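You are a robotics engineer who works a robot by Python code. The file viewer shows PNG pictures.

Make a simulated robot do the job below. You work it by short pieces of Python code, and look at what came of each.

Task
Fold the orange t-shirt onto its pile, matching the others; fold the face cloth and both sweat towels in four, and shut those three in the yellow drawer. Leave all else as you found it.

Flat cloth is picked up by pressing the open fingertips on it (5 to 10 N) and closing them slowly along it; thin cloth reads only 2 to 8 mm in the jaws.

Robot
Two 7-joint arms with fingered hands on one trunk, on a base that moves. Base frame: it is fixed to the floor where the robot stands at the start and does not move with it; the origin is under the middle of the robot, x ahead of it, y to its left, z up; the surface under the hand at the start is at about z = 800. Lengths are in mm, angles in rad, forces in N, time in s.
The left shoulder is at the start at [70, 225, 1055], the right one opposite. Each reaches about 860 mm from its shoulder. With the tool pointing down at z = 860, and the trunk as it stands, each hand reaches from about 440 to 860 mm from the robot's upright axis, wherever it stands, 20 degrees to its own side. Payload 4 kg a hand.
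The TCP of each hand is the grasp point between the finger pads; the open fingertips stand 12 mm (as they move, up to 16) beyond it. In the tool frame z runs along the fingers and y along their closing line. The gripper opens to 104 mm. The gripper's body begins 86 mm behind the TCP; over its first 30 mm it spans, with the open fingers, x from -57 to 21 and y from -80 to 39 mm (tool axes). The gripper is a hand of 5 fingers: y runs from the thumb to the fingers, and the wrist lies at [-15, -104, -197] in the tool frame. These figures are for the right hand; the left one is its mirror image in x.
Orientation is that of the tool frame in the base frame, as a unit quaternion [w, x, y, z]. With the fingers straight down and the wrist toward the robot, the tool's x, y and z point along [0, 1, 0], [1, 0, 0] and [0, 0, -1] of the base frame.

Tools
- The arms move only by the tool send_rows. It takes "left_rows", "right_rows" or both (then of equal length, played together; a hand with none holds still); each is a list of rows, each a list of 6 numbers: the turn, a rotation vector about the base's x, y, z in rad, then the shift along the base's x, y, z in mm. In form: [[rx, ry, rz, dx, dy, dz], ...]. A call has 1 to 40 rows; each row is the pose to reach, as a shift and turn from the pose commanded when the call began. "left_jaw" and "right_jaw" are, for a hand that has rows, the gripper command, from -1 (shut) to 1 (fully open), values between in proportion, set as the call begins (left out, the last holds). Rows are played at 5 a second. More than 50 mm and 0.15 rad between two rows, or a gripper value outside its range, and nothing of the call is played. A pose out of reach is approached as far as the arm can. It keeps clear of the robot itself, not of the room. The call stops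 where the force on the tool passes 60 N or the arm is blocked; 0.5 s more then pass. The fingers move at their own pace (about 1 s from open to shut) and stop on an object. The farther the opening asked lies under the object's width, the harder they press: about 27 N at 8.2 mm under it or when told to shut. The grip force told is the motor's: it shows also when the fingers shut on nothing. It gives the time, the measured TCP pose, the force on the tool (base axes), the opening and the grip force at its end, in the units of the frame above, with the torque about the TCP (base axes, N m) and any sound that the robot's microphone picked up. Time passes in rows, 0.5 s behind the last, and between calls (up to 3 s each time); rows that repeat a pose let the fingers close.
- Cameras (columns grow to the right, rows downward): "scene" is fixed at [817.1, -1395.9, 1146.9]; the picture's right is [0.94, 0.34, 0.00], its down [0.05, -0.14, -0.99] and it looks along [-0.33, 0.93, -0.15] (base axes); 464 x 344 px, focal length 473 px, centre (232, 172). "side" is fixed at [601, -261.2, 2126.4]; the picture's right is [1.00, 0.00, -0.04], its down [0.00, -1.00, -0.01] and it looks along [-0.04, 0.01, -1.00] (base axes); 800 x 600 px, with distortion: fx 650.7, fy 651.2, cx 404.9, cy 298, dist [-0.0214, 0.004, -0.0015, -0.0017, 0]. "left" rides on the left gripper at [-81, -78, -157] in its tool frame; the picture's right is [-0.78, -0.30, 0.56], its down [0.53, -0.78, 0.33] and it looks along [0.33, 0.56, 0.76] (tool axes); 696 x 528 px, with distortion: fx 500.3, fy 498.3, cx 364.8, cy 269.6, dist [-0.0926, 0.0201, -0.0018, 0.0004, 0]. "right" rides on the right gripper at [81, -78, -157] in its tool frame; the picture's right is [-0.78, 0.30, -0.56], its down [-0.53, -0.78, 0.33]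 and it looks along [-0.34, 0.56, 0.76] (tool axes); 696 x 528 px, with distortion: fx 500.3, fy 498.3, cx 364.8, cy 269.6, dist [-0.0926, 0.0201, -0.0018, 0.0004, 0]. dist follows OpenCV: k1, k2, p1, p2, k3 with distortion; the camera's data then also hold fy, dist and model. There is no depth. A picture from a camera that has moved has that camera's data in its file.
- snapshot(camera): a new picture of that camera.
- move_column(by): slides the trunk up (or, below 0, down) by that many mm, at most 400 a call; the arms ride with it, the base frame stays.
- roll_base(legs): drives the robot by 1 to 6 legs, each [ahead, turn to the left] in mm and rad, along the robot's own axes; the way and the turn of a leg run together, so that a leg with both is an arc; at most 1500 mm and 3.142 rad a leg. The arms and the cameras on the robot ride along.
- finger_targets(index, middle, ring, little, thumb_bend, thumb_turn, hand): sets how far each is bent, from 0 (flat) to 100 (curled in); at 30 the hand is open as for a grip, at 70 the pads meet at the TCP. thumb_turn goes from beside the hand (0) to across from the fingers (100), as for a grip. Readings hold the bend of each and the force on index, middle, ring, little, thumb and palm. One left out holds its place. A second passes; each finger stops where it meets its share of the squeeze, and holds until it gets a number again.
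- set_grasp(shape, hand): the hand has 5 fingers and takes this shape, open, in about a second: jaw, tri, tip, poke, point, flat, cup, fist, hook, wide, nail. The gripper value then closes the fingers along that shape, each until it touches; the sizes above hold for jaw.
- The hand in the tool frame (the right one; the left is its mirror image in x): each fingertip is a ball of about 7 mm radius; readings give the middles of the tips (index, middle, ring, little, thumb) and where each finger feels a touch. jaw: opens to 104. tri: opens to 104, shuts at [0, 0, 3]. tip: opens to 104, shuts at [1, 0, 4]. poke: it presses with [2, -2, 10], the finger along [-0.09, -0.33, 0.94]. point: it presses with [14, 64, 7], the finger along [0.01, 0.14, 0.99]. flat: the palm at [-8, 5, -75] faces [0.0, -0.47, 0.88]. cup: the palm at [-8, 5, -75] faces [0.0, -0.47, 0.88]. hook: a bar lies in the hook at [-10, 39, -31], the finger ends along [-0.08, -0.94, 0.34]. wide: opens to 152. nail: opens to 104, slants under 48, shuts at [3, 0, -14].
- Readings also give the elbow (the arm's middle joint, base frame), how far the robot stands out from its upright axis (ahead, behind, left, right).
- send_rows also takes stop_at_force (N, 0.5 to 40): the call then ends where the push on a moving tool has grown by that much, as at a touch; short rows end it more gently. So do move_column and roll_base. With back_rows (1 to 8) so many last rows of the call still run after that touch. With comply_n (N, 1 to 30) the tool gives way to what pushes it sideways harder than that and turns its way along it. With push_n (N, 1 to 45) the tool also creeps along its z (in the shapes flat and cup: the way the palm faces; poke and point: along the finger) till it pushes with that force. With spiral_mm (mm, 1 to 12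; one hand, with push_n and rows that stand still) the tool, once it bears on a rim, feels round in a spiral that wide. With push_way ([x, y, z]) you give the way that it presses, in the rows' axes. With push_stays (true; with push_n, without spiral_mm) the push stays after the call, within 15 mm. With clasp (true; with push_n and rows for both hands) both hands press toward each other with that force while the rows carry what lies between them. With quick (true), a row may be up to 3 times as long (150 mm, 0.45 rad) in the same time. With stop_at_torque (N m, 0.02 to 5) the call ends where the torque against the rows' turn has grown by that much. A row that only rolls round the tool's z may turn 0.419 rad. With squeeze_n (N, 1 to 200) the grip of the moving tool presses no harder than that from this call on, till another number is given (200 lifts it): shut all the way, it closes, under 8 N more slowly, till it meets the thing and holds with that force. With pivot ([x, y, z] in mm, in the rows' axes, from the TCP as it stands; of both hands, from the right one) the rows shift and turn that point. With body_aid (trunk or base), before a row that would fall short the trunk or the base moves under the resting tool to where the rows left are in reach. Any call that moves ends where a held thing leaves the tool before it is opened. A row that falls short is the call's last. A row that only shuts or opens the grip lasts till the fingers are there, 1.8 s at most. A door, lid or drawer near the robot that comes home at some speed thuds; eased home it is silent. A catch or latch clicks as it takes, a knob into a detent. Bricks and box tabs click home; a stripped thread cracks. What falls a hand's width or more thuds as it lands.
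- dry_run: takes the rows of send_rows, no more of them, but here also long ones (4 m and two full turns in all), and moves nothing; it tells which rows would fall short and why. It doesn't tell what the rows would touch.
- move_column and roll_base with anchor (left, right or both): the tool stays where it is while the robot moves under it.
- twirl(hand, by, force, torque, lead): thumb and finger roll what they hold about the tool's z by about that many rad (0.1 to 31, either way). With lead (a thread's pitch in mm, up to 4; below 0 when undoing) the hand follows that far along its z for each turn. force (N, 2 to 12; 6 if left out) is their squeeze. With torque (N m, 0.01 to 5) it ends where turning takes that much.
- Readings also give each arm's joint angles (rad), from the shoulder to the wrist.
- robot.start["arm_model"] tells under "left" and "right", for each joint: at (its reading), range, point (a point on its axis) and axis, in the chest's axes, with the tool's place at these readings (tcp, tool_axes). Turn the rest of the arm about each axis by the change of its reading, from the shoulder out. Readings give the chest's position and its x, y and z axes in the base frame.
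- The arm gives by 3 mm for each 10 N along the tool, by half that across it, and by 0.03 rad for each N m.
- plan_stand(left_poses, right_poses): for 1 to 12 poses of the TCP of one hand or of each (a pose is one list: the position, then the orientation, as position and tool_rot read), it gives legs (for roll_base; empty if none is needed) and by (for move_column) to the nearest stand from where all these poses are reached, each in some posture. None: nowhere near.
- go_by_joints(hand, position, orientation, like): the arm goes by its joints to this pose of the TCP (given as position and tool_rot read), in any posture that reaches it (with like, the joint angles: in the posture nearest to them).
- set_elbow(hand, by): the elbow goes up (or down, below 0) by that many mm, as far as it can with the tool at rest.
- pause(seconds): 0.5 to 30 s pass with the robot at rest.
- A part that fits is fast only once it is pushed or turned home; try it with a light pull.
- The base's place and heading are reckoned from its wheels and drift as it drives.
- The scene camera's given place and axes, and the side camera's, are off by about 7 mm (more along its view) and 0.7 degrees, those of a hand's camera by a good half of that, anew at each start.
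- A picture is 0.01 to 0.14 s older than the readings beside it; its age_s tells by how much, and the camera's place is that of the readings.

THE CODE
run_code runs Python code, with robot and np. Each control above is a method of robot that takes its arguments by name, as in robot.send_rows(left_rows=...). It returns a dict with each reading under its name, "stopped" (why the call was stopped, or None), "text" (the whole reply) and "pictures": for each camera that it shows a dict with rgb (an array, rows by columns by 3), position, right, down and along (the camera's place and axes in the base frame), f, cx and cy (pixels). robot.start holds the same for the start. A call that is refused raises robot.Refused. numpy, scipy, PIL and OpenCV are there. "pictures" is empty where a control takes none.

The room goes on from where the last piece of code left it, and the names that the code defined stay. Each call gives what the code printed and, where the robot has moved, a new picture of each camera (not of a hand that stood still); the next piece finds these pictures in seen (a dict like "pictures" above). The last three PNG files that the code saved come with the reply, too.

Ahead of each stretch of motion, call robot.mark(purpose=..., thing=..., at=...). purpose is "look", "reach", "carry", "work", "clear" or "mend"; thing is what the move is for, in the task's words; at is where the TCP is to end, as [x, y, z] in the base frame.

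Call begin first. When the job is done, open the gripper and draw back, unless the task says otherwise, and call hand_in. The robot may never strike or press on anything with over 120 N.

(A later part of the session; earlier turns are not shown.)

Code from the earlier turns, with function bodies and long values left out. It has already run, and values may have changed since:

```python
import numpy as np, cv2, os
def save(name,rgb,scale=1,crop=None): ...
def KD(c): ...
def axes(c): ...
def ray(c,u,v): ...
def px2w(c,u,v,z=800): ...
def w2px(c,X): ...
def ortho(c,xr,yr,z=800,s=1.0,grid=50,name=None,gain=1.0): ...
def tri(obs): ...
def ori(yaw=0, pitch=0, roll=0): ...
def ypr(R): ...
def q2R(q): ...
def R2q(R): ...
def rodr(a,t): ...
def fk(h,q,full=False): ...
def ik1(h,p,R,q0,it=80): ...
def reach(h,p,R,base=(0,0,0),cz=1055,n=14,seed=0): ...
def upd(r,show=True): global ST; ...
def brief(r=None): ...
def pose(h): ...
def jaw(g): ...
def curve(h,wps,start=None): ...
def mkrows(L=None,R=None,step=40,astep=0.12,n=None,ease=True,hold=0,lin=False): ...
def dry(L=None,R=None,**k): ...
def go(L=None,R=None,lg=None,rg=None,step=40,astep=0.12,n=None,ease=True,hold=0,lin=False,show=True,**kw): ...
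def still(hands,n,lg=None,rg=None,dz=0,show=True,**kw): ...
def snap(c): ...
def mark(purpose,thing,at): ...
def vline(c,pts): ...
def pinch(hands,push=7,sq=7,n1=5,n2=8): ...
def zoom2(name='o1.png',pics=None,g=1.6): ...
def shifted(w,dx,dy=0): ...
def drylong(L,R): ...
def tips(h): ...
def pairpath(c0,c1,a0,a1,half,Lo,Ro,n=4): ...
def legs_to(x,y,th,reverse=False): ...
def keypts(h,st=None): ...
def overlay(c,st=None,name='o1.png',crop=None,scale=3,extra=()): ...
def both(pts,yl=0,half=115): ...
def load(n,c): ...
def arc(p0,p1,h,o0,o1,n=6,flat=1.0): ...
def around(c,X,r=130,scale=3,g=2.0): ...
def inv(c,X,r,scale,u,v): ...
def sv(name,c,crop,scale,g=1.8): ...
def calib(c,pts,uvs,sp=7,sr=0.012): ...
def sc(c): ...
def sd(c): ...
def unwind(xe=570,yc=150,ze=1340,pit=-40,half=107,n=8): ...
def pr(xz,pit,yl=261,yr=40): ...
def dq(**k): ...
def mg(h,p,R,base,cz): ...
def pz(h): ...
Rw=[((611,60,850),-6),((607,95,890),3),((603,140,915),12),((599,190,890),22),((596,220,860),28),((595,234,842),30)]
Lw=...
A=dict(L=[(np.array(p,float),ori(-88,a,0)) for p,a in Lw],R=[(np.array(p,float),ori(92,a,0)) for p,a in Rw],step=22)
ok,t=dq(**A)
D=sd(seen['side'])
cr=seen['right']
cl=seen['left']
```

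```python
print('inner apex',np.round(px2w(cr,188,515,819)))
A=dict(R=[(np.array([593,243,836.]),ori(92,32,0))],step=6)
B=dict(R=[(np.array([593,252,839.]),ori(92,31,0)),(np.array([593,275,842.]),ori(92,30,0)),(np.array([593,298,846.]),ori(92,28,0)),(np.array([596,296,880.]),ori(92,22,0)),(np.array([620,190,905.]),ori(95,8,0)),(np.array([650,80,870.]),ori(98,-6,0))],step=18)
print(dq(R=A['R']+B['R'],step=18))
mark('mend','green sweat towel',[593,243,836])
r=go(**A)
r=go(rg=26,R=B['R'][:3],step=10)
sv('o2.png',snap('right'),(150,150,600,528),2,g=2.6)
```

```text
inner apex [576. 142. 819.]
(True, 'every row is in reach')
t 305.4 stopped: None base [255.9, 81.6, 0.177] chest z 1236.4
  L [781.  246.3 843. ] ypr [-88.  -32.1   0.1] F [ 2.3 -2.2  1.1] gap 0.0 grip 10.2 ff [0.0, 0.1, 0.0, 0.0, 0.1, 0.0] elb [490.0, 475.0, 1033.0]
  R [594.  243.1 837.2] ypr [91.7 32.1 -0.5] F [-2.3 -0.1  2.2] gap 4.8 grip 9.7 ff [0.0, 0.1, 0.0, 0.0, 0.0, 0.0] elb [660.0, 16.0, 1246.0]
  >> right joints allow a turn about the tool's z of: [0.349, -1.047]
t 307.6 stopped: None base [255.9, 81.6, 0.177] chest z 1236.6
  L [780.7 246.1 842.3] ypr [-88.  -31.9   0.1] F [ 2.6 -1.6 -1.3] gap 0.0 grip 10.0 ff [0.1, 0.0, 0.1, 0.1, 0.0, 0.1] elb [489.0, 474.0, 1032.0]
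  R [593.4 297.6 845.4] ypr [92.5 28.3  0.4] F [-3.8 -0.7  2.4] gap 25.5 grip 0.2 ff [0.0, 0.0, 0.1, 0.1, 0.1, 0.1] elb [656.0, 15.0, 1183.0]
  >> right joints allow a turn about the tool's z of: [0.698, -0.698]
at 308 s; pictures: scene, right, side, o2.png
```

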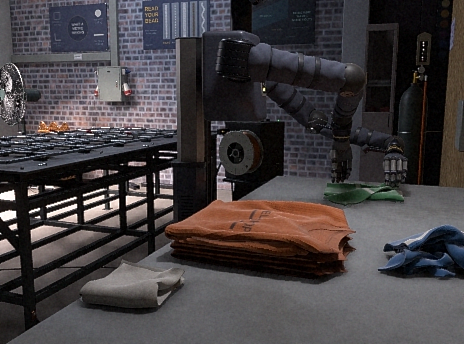

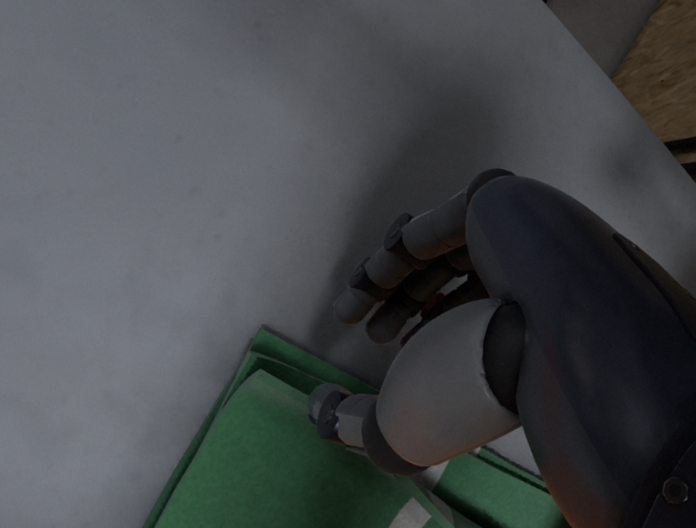

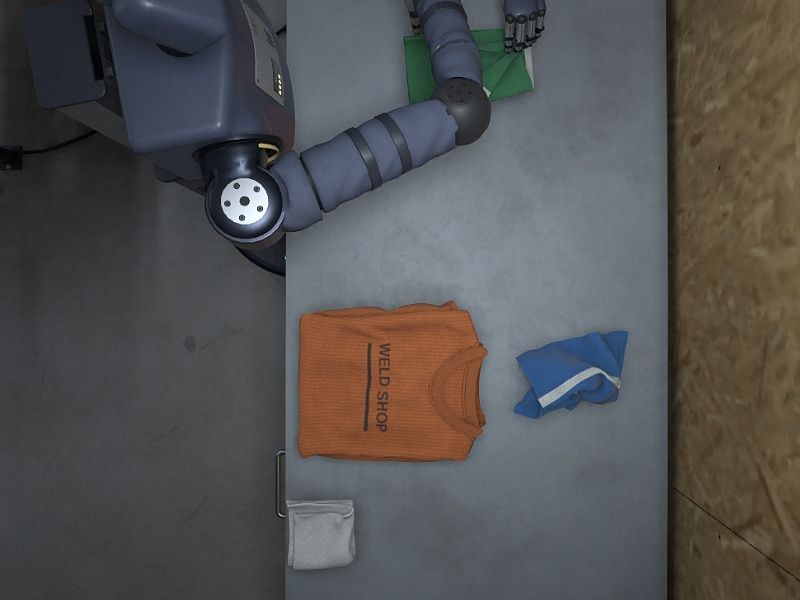

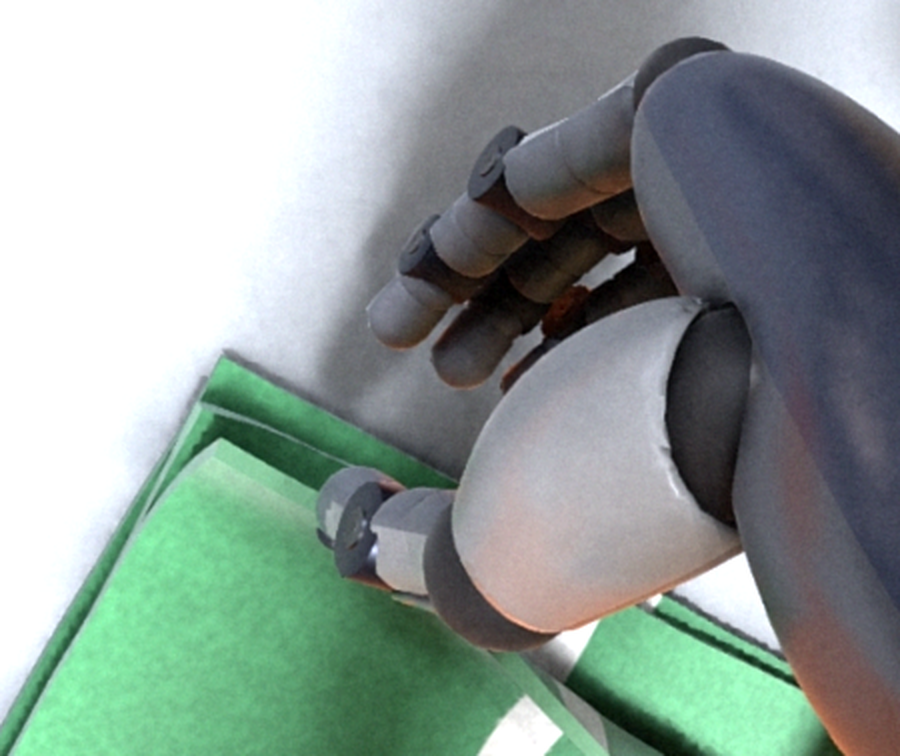

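```python
A=dict(R=[(np.array([598,290,882.]),ori(92,22,0)),(np.array([625,170,905.]),ori(96,6,0)),(np.array([650,76,862.]),ori(100,-7,0))],step=35)
ok,t=dq(**A); print(ok,t)
mark('mend','green sweat towel',[654,68,816])
if ok: r=go(rg=36,**A)
```

```text
True every row is in reach
t 310.1 stopped: None base [255.9, 81.6, 0.177] chest z 1236.7
  L [780.6 245.9 841.9] ypr [-87.9 -31.9   0.2] F [ 3.8 -2.9 -2.3] gap 0.0 grip 9.7 ff [0.0, 0.1, 0.0, 0.0, 0.0, 0.0] elb [489.0, 474.0, 1032.0]
  R [650.4  76.  862.1] ypr [99.8 -7.2 -0. ] F [-4.1  1.6  1.9] gap 35.2 grip 0.1 ff [0.1, 0.0, 0.1, 0.1, 0.1, 0.1] elb [613.0, -328.0, 1158.0]
  >> right joints allow a turn about the tool's z of: [0.175, -3.142]
at 310 s; pictures: scene, right, side
```

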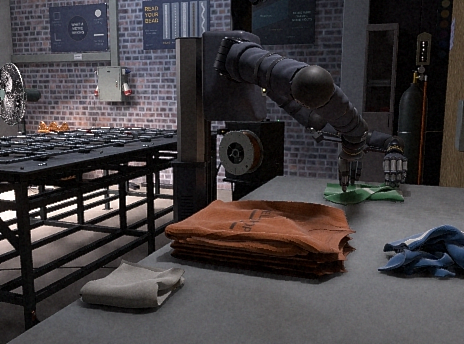

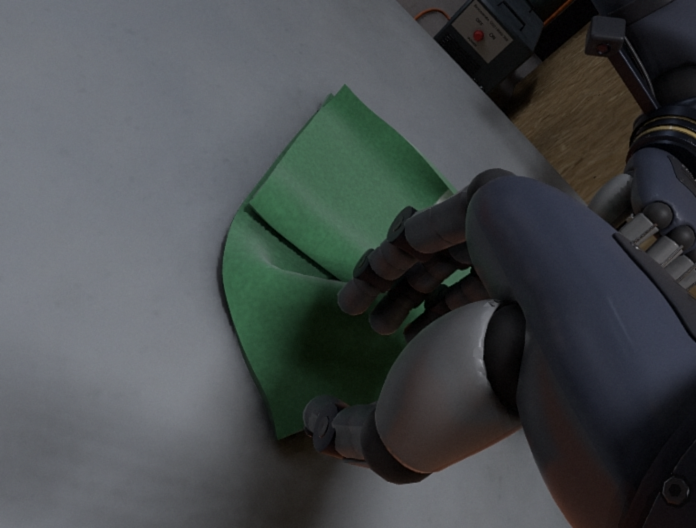

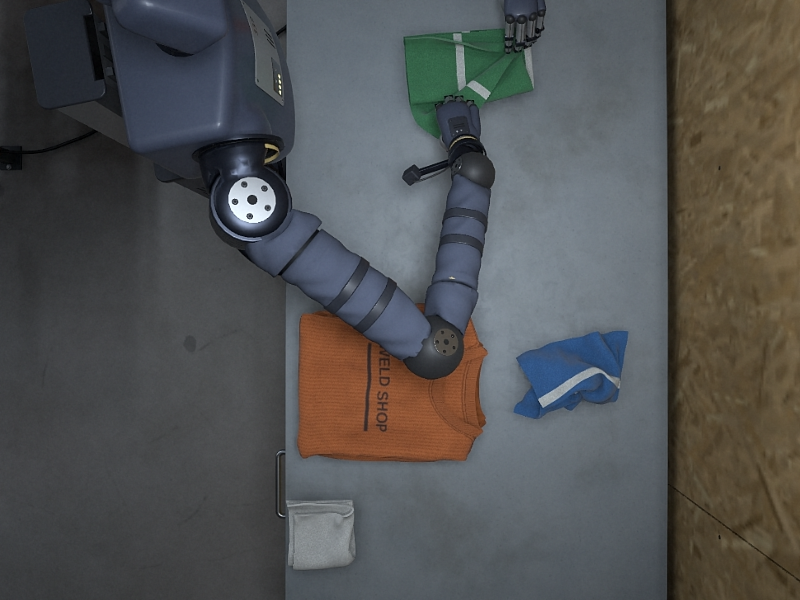

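```python
cr=seen['right']
tipc=px2w(cr,277,439,805); print(np.round(tipc),np.round(px2w(cr,262,392,806)),np.round(px2w(cr,303,430,806)),'NL top',np.round(px2w(cr,345,85,822)))
u=np.array([np.cos(np.radians(100)),np.sin(np.radians(100)),0])
P=tipc+u*24; P[2]=820; print(P)
r=go(R=[(P,ori(100,-5,0))],step=14)
r=still(['right'],4,push_n=11,show=False); pz('right')
r=still(['right'],2,rg=18,push_n=11,squeeze_n=12,show=False); pz('right')
r=still(['right'],5,rg=0,push_n=11,squeeze_n=12); pz('right')
cr=snap('right'); sv('o1.png',cr,(180,250,520,528),3,g=2.4)
```

```text
[654.  57. 805.] [637.  70. 806.] [663.  67. 806.] NL top [567. 279. 822.]
[649.9  80.2 820. ]
t 311.5 stopped: None base [255.9, 81.6, 0.177] chest z 1236.7
  L [780.6 245.9 841.9] ypr [-88.  -31.9   0.1] F [ 3.9 -3.  -2. ] gap 0.0 grip 9.9 ff [0.0, 0.0, 0.0, 0.0, 0.0, 0.1] elb [489.0, 474.0, 1032.0]
  R [648.6  80.5 819.8] ypr [100.3  -5.   -0.2] F [-3.3  1.8  3.7] gap 35.2 grip 0.0 ff [0.0, 0.1, 0.1, 0.0, 0.0, 0.0] elb [620.0, -311.0, 1138.0]
  >> right joints allow a turn about the tool's z of: [0.0, -3.142]
   tips z [812.7 812.4 817.5 828.7 809.1] y [105. 108. 110. 114.  56.] TCP [649.2  81.3 814.8]
   tips z [812.4 812.1 815.9 828.8 810.1] y [ 97.  99. 103. 106.  61.] TCP [649.1  81.  814.6]
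t 315.4 stopped: None base [255.8, 81.6, 0.177] chest z 1236.7
  L [780.  245.7 842.4] ypr [-88.  -31.9   0.1] F [ 3.7 -2.3 -2. ] gap 0.0 grip 9.9 ff [0.0, 0.1, 0.0, 0.1, 0.1, 0.1] elb [489.0, 474.0, 1032.0]
  R [648.4  83.  812.8] ypr [100.4  -5.3  -0.4] F [-2.9  3.3 12.1] gap 7.0 grip 11.6 ff [0.0, 0.0, 0.0, 0.0, 0.0, 0.0] elb [620.0, -308.0, 1133.0]
  >> right joints allow a turn about the tool's z of: [0.0, -3.142]
   tips z [810.7 810.2 812.5 825.7 812.2] y [87. 94. 91. 95. 80.] TCP [648.4  83.  812.8]
at 315 s; pictures: scene, right, side, o1.png
```

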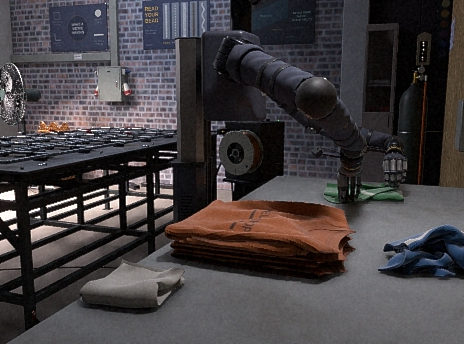

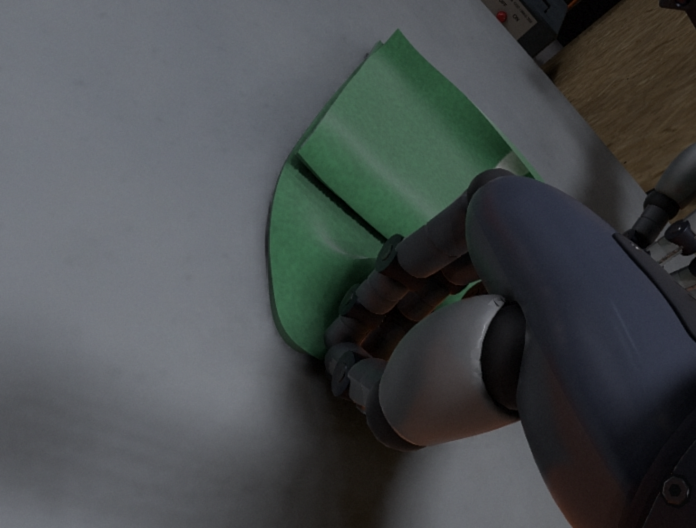

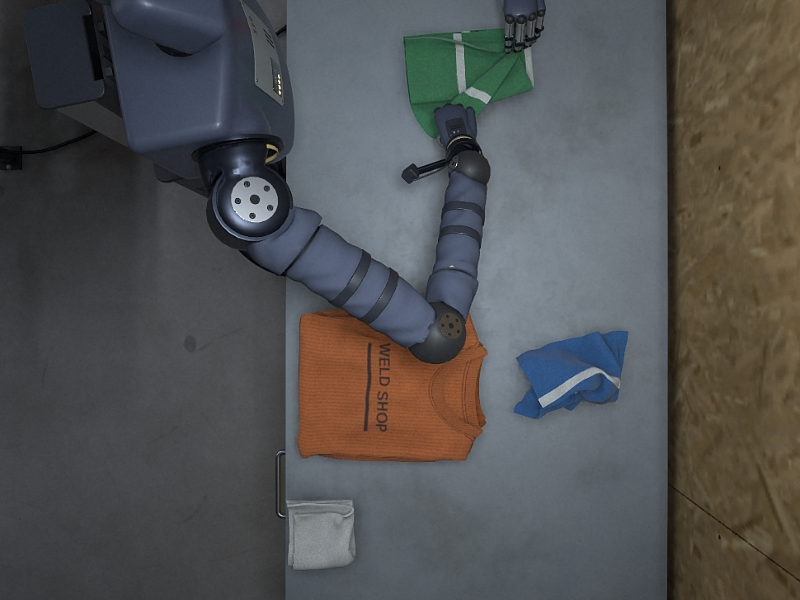

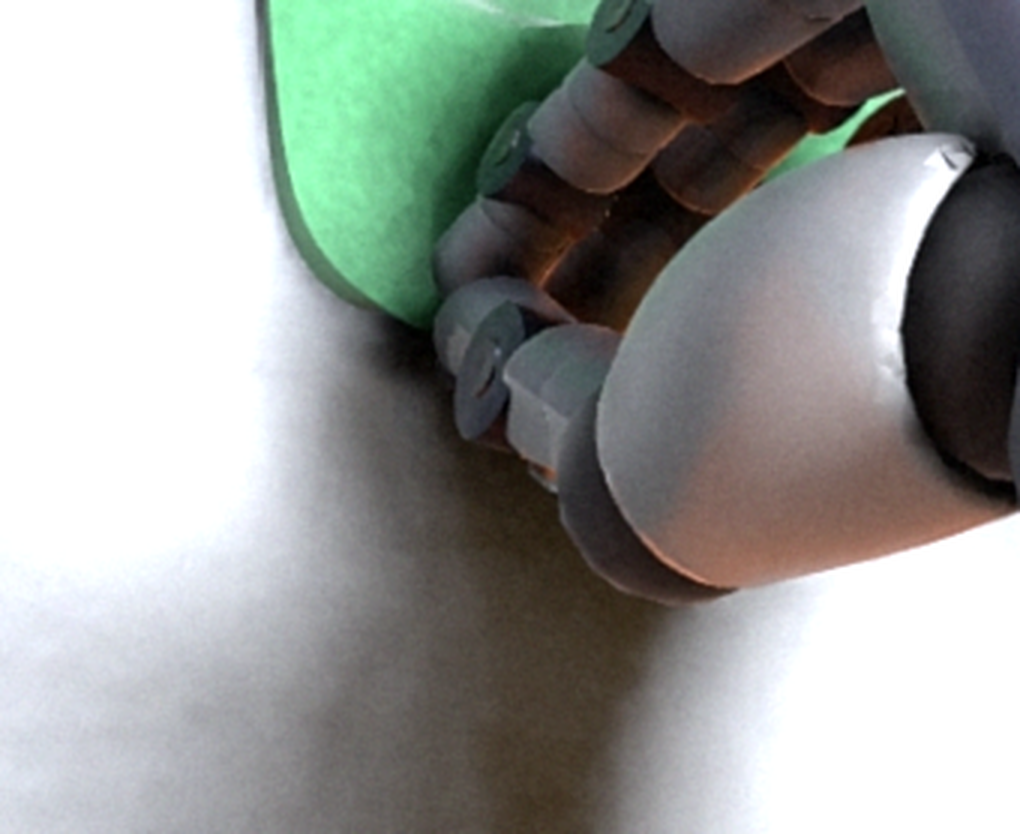

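```python
print(w2px(cr,np.array([656,42,805.])),w2px(cr,np.array([654,57,805.])))
r=go(R=[(np.array([642,88,842.]),ori(97,-3,0))],step=10); pz('right')
cr=snap('right'); sv('o1.png',cr,(180,250,520,528),3,g=2.4); sv('o2.png',snap('scene'),(305,160,425,220),8)
```

```text
[[320.3 470.6]] [[334.  431.5]]
t 316.9 stopped: None base [255.9, 81.6, 0.177] chest z 1236.7
  L [780.6 245.9 842.2] ypr [-88.  -31.9   0.1] F [ 4.6 -1.9 -2.5] gap 0.0 grip 10.0 ff [0.1, 0.0, 0.1, 0.0, 0.0, 0.1] elb [489.0, 474.0, 1032.0]
  R [642.6  86.4 837.6] ypr [96.8 -2.7  0.3] F [-3.1 -1.   0.9] gap 2.5 grip 11.9 ff [0.0, 0.0, 0.0, 0.0, 0.0, 0.0] elb [624.0, -308.0, 1146.0]
  >> right joints allow a turn about the tool's z of: [2.094, -3.142]
   tips z [834.9 835.3 836.8 849.5 836.3] y [91. 95. 90. 94. 82.] TCP [642.6  86.4 837.6]
at 317 s; pictures: scene, right, side, o1.png, o2.png
```

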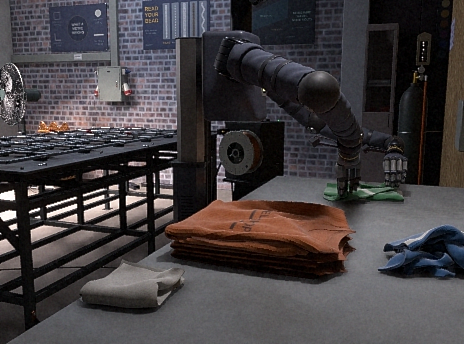

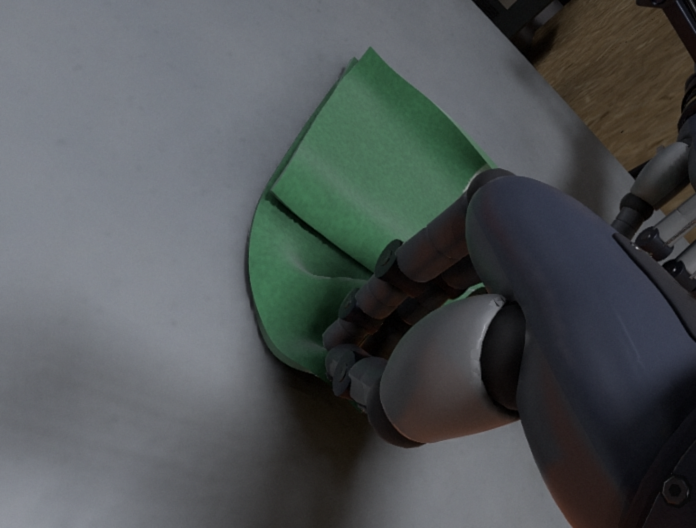

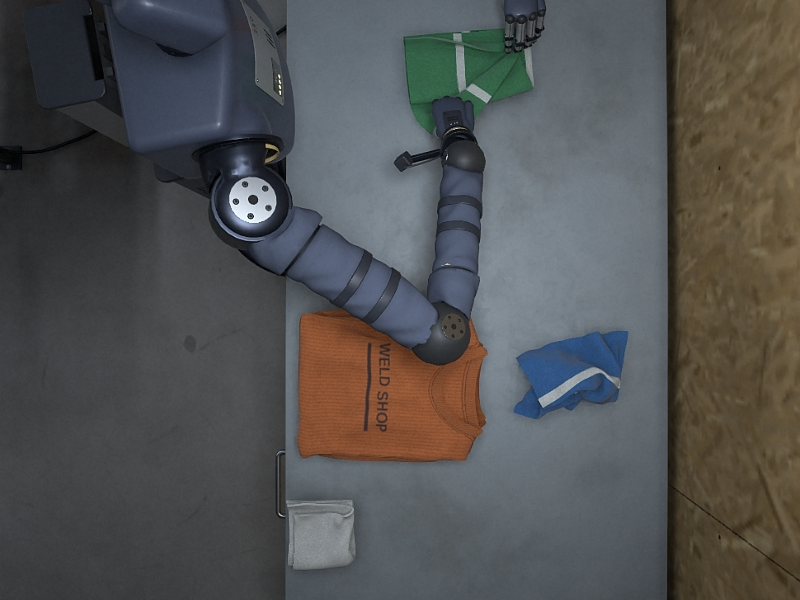

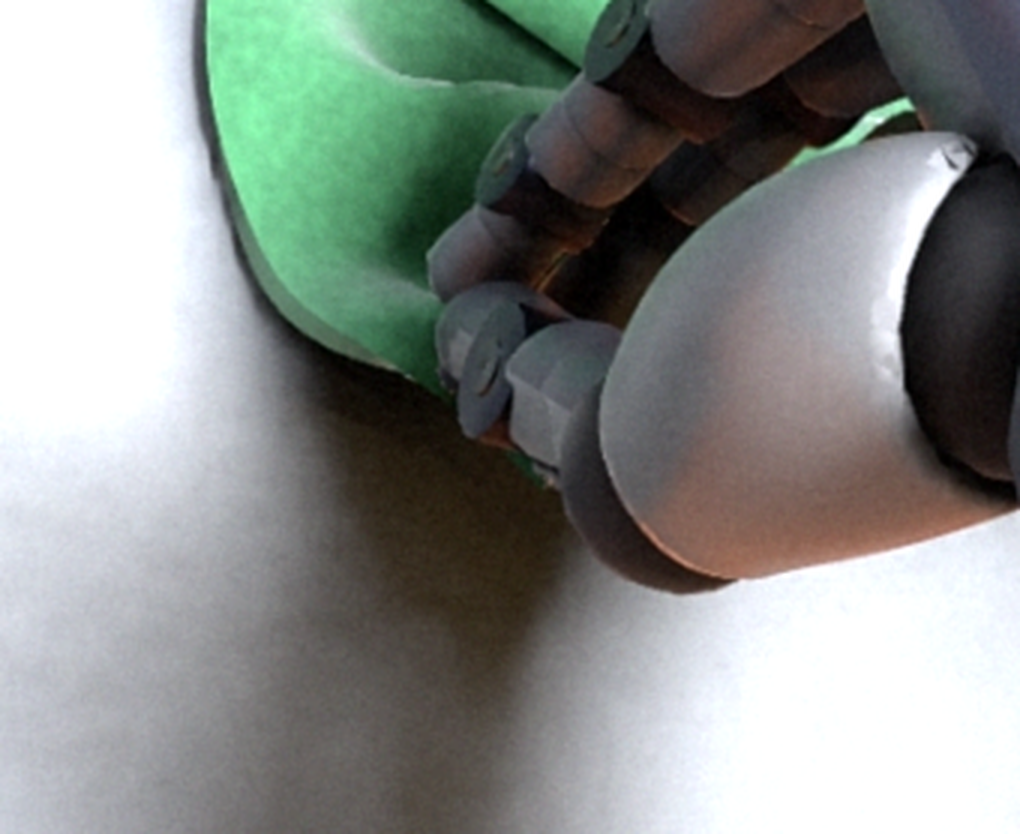

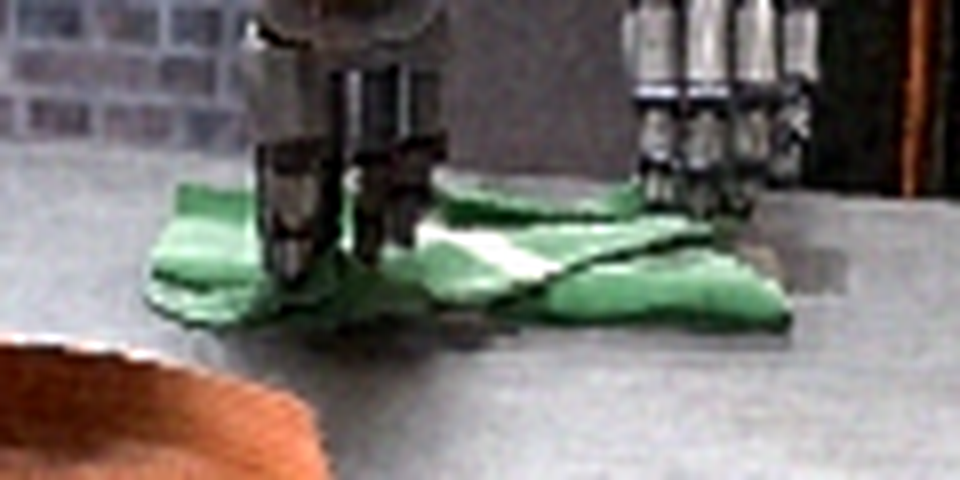

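```python
W=[((632,118,885),92,3),((612,158,908),84,12),((597,200,892),76,22),((590,230,862),72,28),((588,243,848),70,30)]
A=dict(R=[(np.array(p,float),ori(y,a,0)) for p,y,a in W],step=20)
ok,t=dq(**A); print(ok,t)
if ok:
    mark('mend','green sweat towel',[588,243,848])
    r=go(**A)
    sv('o1.png',snap('side'),(370,0,570,180),5); sv('o2.png',snap('scene'),(305,160,425,220),8)
```

```text
True every row is in reach
t 320.2 stopped: None base [255.9, 81.6, 0.177] chest z 1236.2
  L [780.6 245.8 842.1] ypr [-88.  -31.9   0.1] F [ 4.  -2.2 -1.8] gap 0.0 grip 9.8 ff [0.0, 0.0, 0.1, 0.1, 0.0, 0.1] elb [489.0, 474.0, 1032.0]
  R [587.8 242.8 847.7] ypr [70.2 30.   0.1] F [-3.   0.   2.5] gap 0.0 grip 12.3 ff [0.0, 0.0, 0.1, 0.1, 0.1, 0.1] elb [669.0, -51.0, 1138.0]
  >> right joints allow a turn about the tool's z of: [1.222, -1.571]
at 320 s; pictures: scene, right, side, o1.png, o2.png
```

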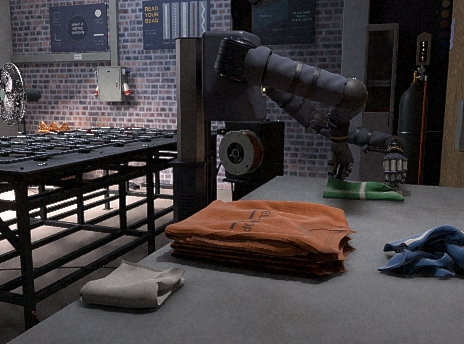

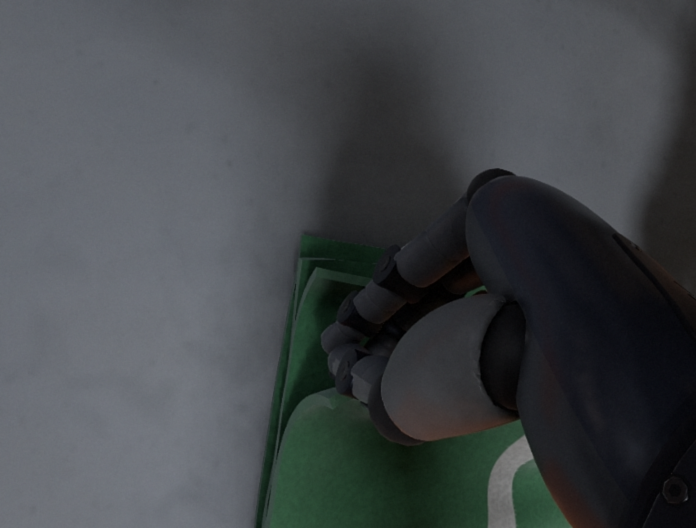

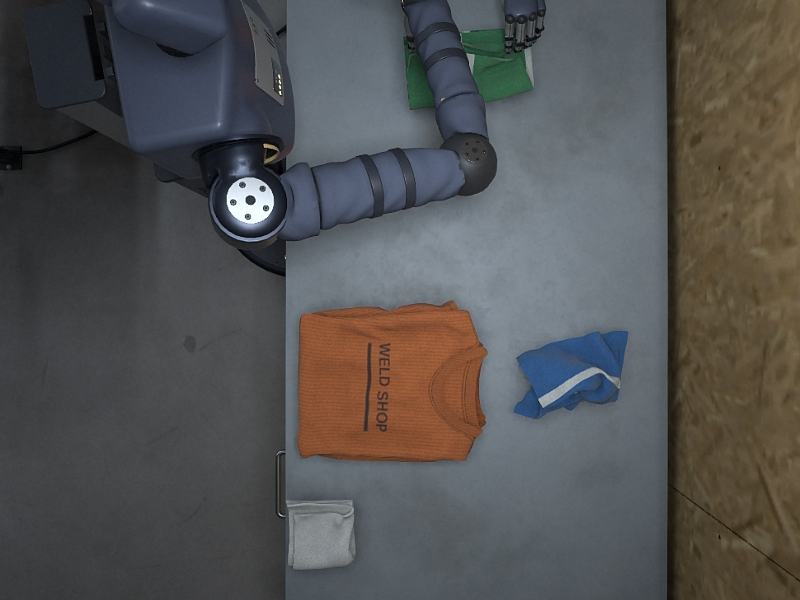

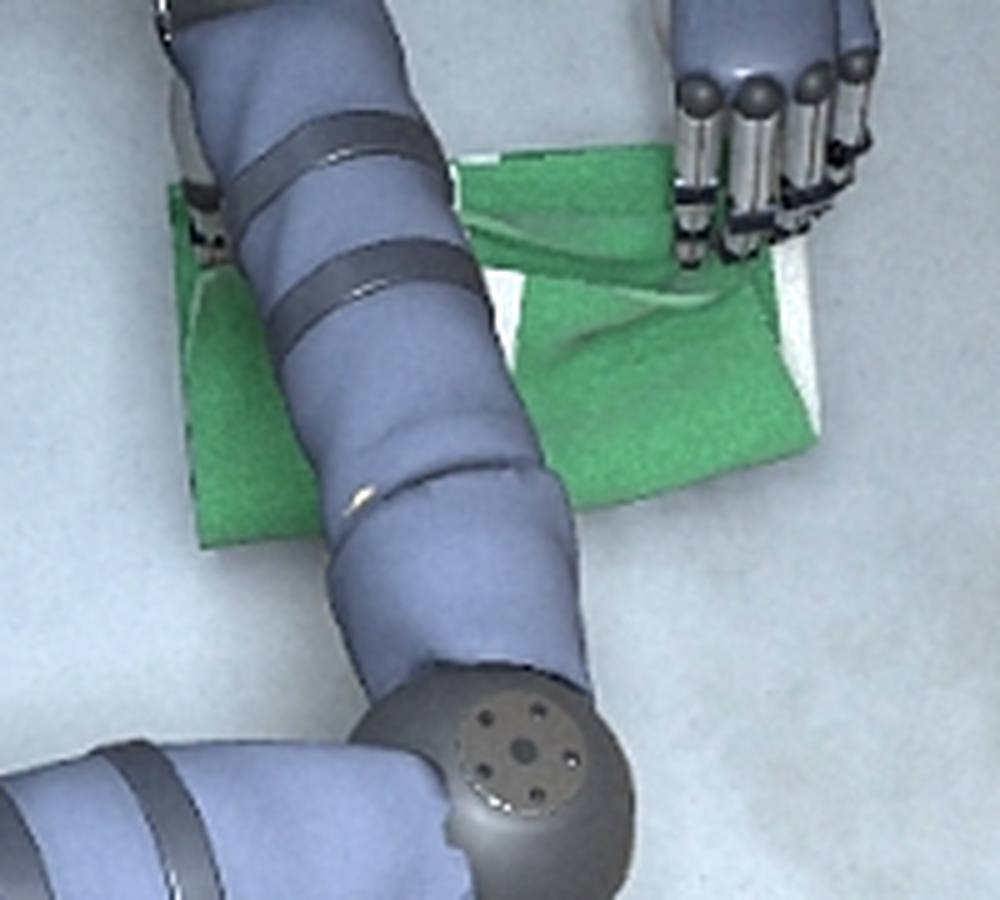

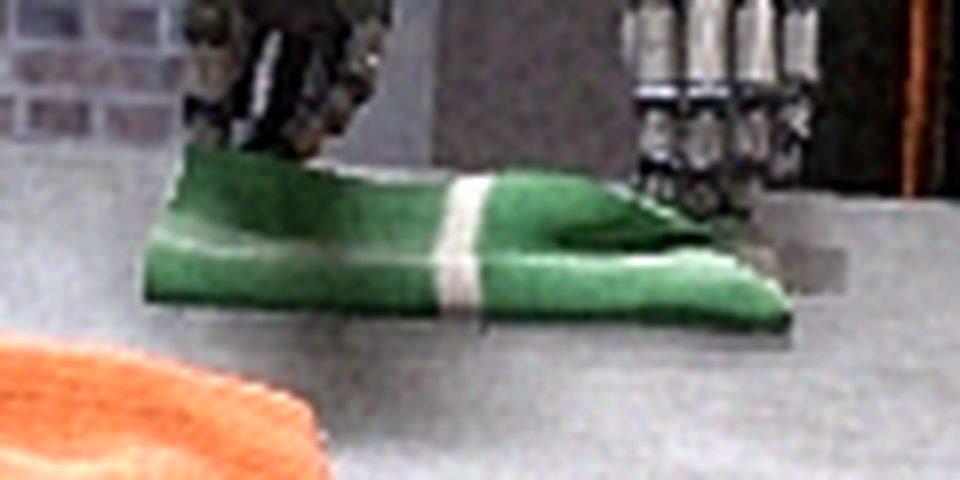

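```python
A=dict(L=[(np.array([781,253,838.]),ori(-88,-34,0))],R=[(np.array([585,266,843.]),ori(70,32,0))],step=6)
B=dict(L=[(np.array([781,262,840.]),ori(-88,-33,0)),(np.array([781,285,842.]),ori(-88,-32,0)),(np.array([781,312,846.]),ori(-88,-30,0)),(np.array([778,325,880.]),ori(-85,-26,0))],
       R=[(np.array([585,273,845.]),ori(70,31,0)),(np.array([585,290,847.]),ori(70,30,0)),(np.array([585,308,852.]),ori(70,28,0)),(np.array([585,312,886.]),ori(70,22,0))],step=12)
ok,t=dq(L=A['L']+B['L'],R=A['R']+B['R'],step=12); print(ok,t)
if ok:
    mark('work','green sweat towel',[683,260,840])
    r=go(**A)
    sv('o2.png',snap('side'),(370,0,570,180),5)
    mark('clear','green sweat towel',[683,318,883])
    r=go(lg=26,rg=24,**B)
    sv('o1.png',snap('side'),(370,0,570,180),5); sv('o3.png',snap('scene'),(305,160,425,220),8)
```

```text
True every row is in reach
t 321.1 stopped: stopped in row 1 (right hand): the held thing left the tool; the commanded pose is now the measured one base [255.9, 81.6, 0.177] chest z 1236.2
  L [780.7 246.2 841.7] ypr [-87.9 -31.9   0.2] F [ 3.6 -1.3 -1.3] gap 0.0 grip 9.4 ff [0.0, 0.0, 0.0, 0.0, 0.0, 0.1] elb [489.0, 474.0, 1032.0]
  R [588.3 243.4 847.6] ypr [70.2 29.9  0.1] F [-3.2  0.3  3. ] gap 0.0 grip 11.9 ff [0.0, 0.0, 0.0, 0.1, 0.1, 0.0] elb [669.0, -51.0, 1138.0]
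  >> left joints allow a turn about the tool's z of: [0.873, -1.047] | right joints allow a turn about the tool's z of: [1.222, -1.571] | stopped in row 1 (right hand): the held thing left the tool; the commanded pose is now the measured one
t 324.1 stopped: None base [255.9, 81.6, 0.177] chest z 1235.5
  L [777.6 324.9 880. ] ypr [-85.2 -26.2  -0.1] F [ 2.1 -2.5  0.4] gap 27.0 grip 0.0 ff [0.0, 0.0, 0.1, 0.1, 0.0, 0.0] elb [471.0, 522.0, 1058.0]
  R [584.6 311.9 886.8] ypr [70.2 22.   0.1] F [-2.9  0.1  1.2] gap 22.8 grip 0.1 ff [0.1, 0.1, 0.0, 0.1, 0.1, 0.0] elb [648.0, -21.0, 1107.0]
  >> left joints allow a turn about the tool's z of: [1.571, -1.047] | right joints allow a turn about the tool's z of: [0.873, -1.222]
at 324 s; pictures: scene, right, left, side, o2.png, o1.png, o3.png
```

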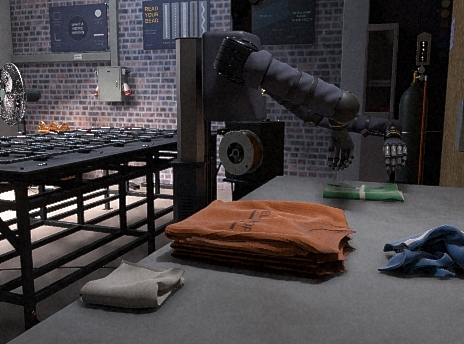

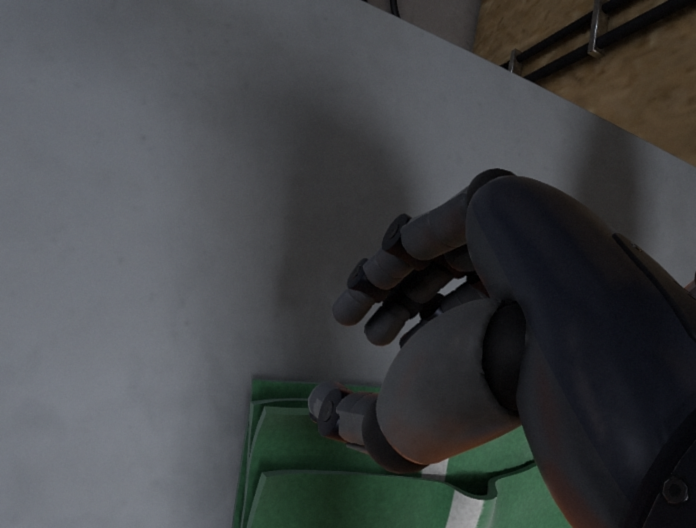

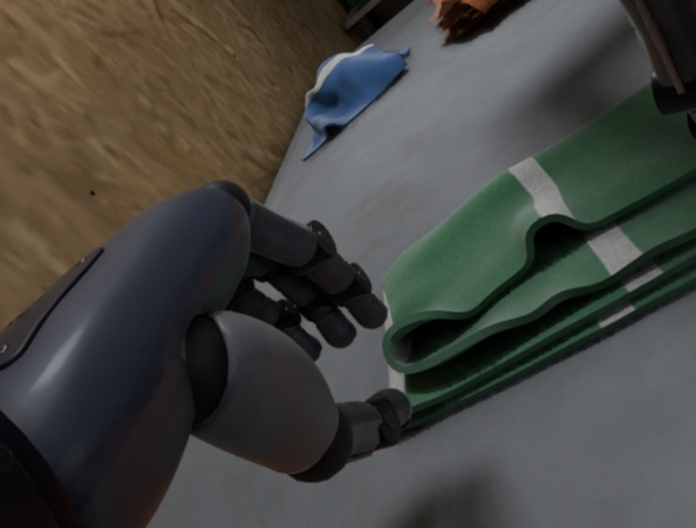

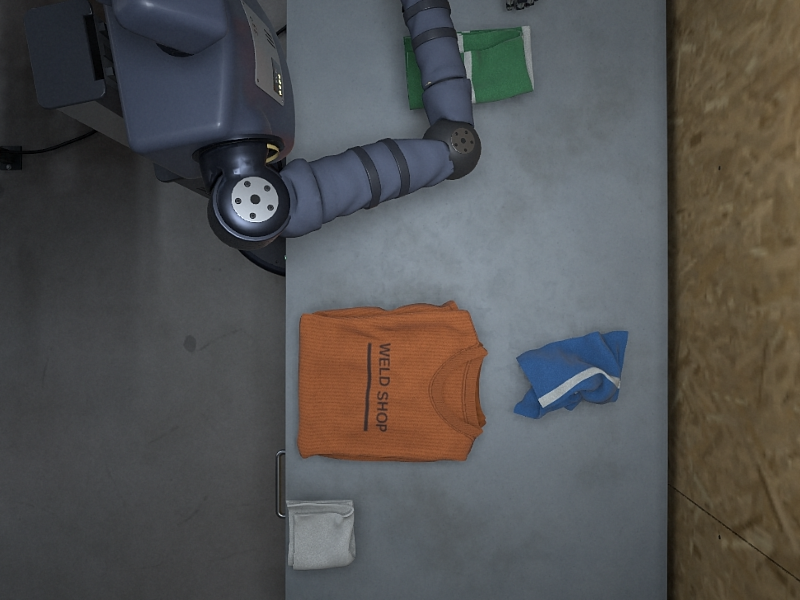

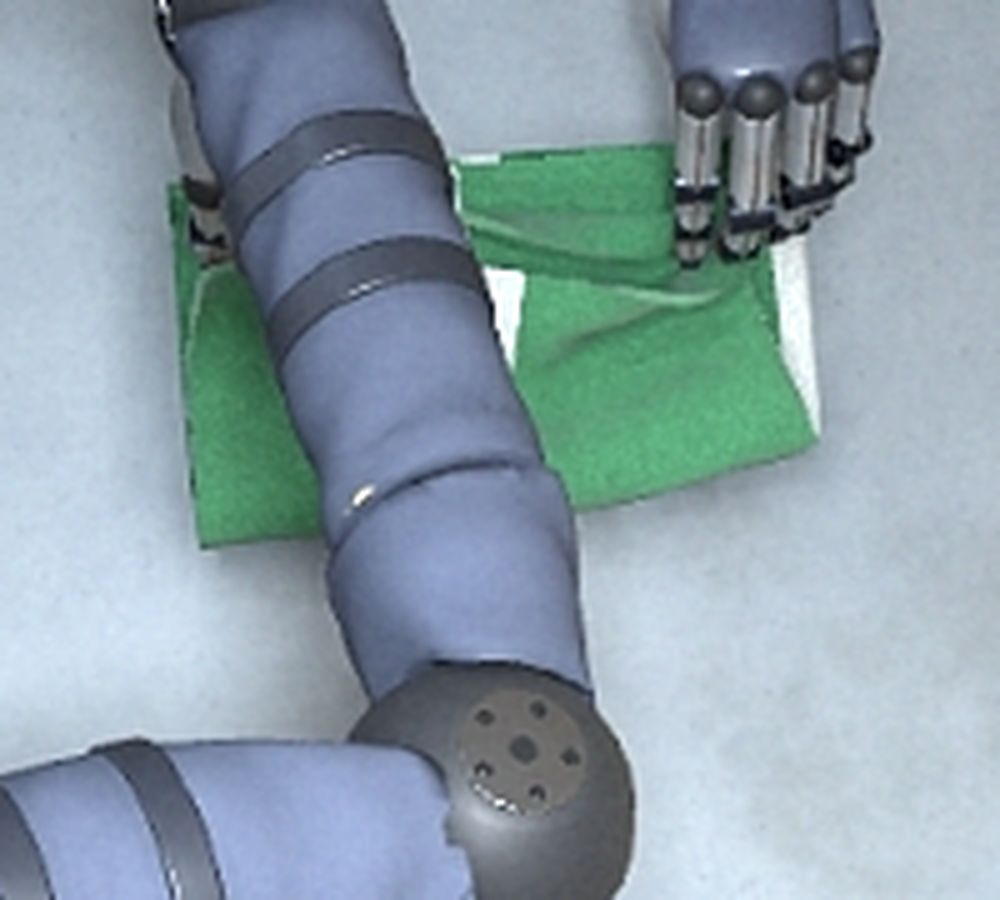

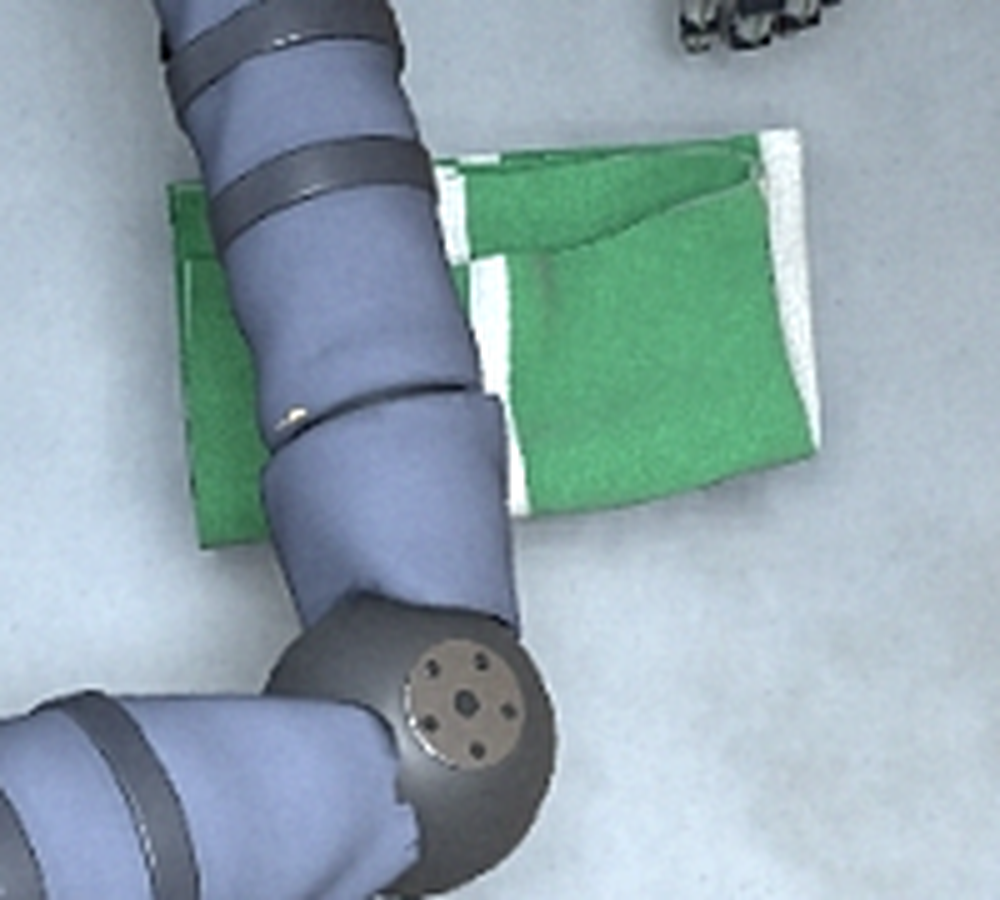

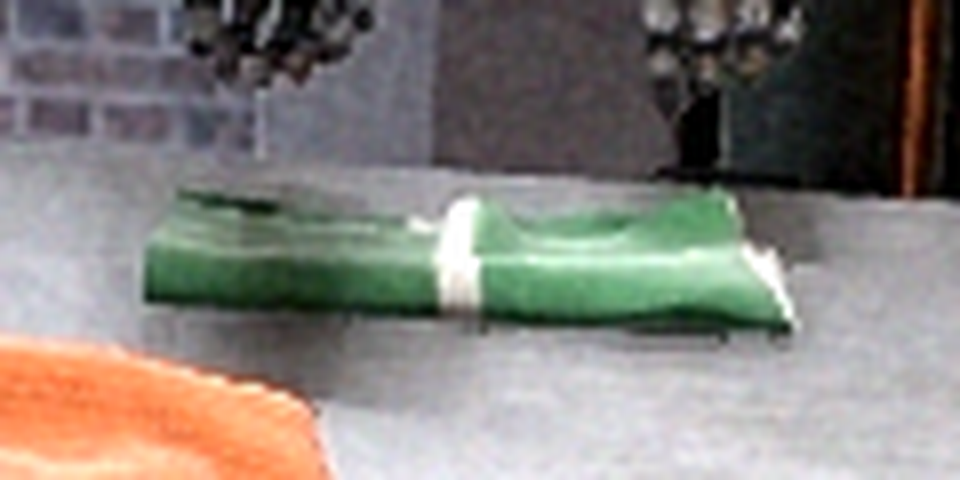

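```python
cr=seen['right']; cl=seen['left']; D=sd(seen['side']); S=sc(seen['scene'])
print([np.round(px2w(cr,u,v,z)) for u,v,z in [(252,378,805),(251,402,811),(263,406,818),(261,473,826)]])
sv('o1.png',seen['side'],(495,310,645,440),7,g=1.6); sv('o2.png',seen['scene'],(365,210,464,295),9); sv('o3.png',cl,(280,20,440,180),5)
```

```text
[array([562., 287., 805.]), array([563., 276., 811.]), array([567., 276., 818.]), array([571., 246., 826.])]
at 324 s; pictures: o1.png, o2.png, o3.png
```

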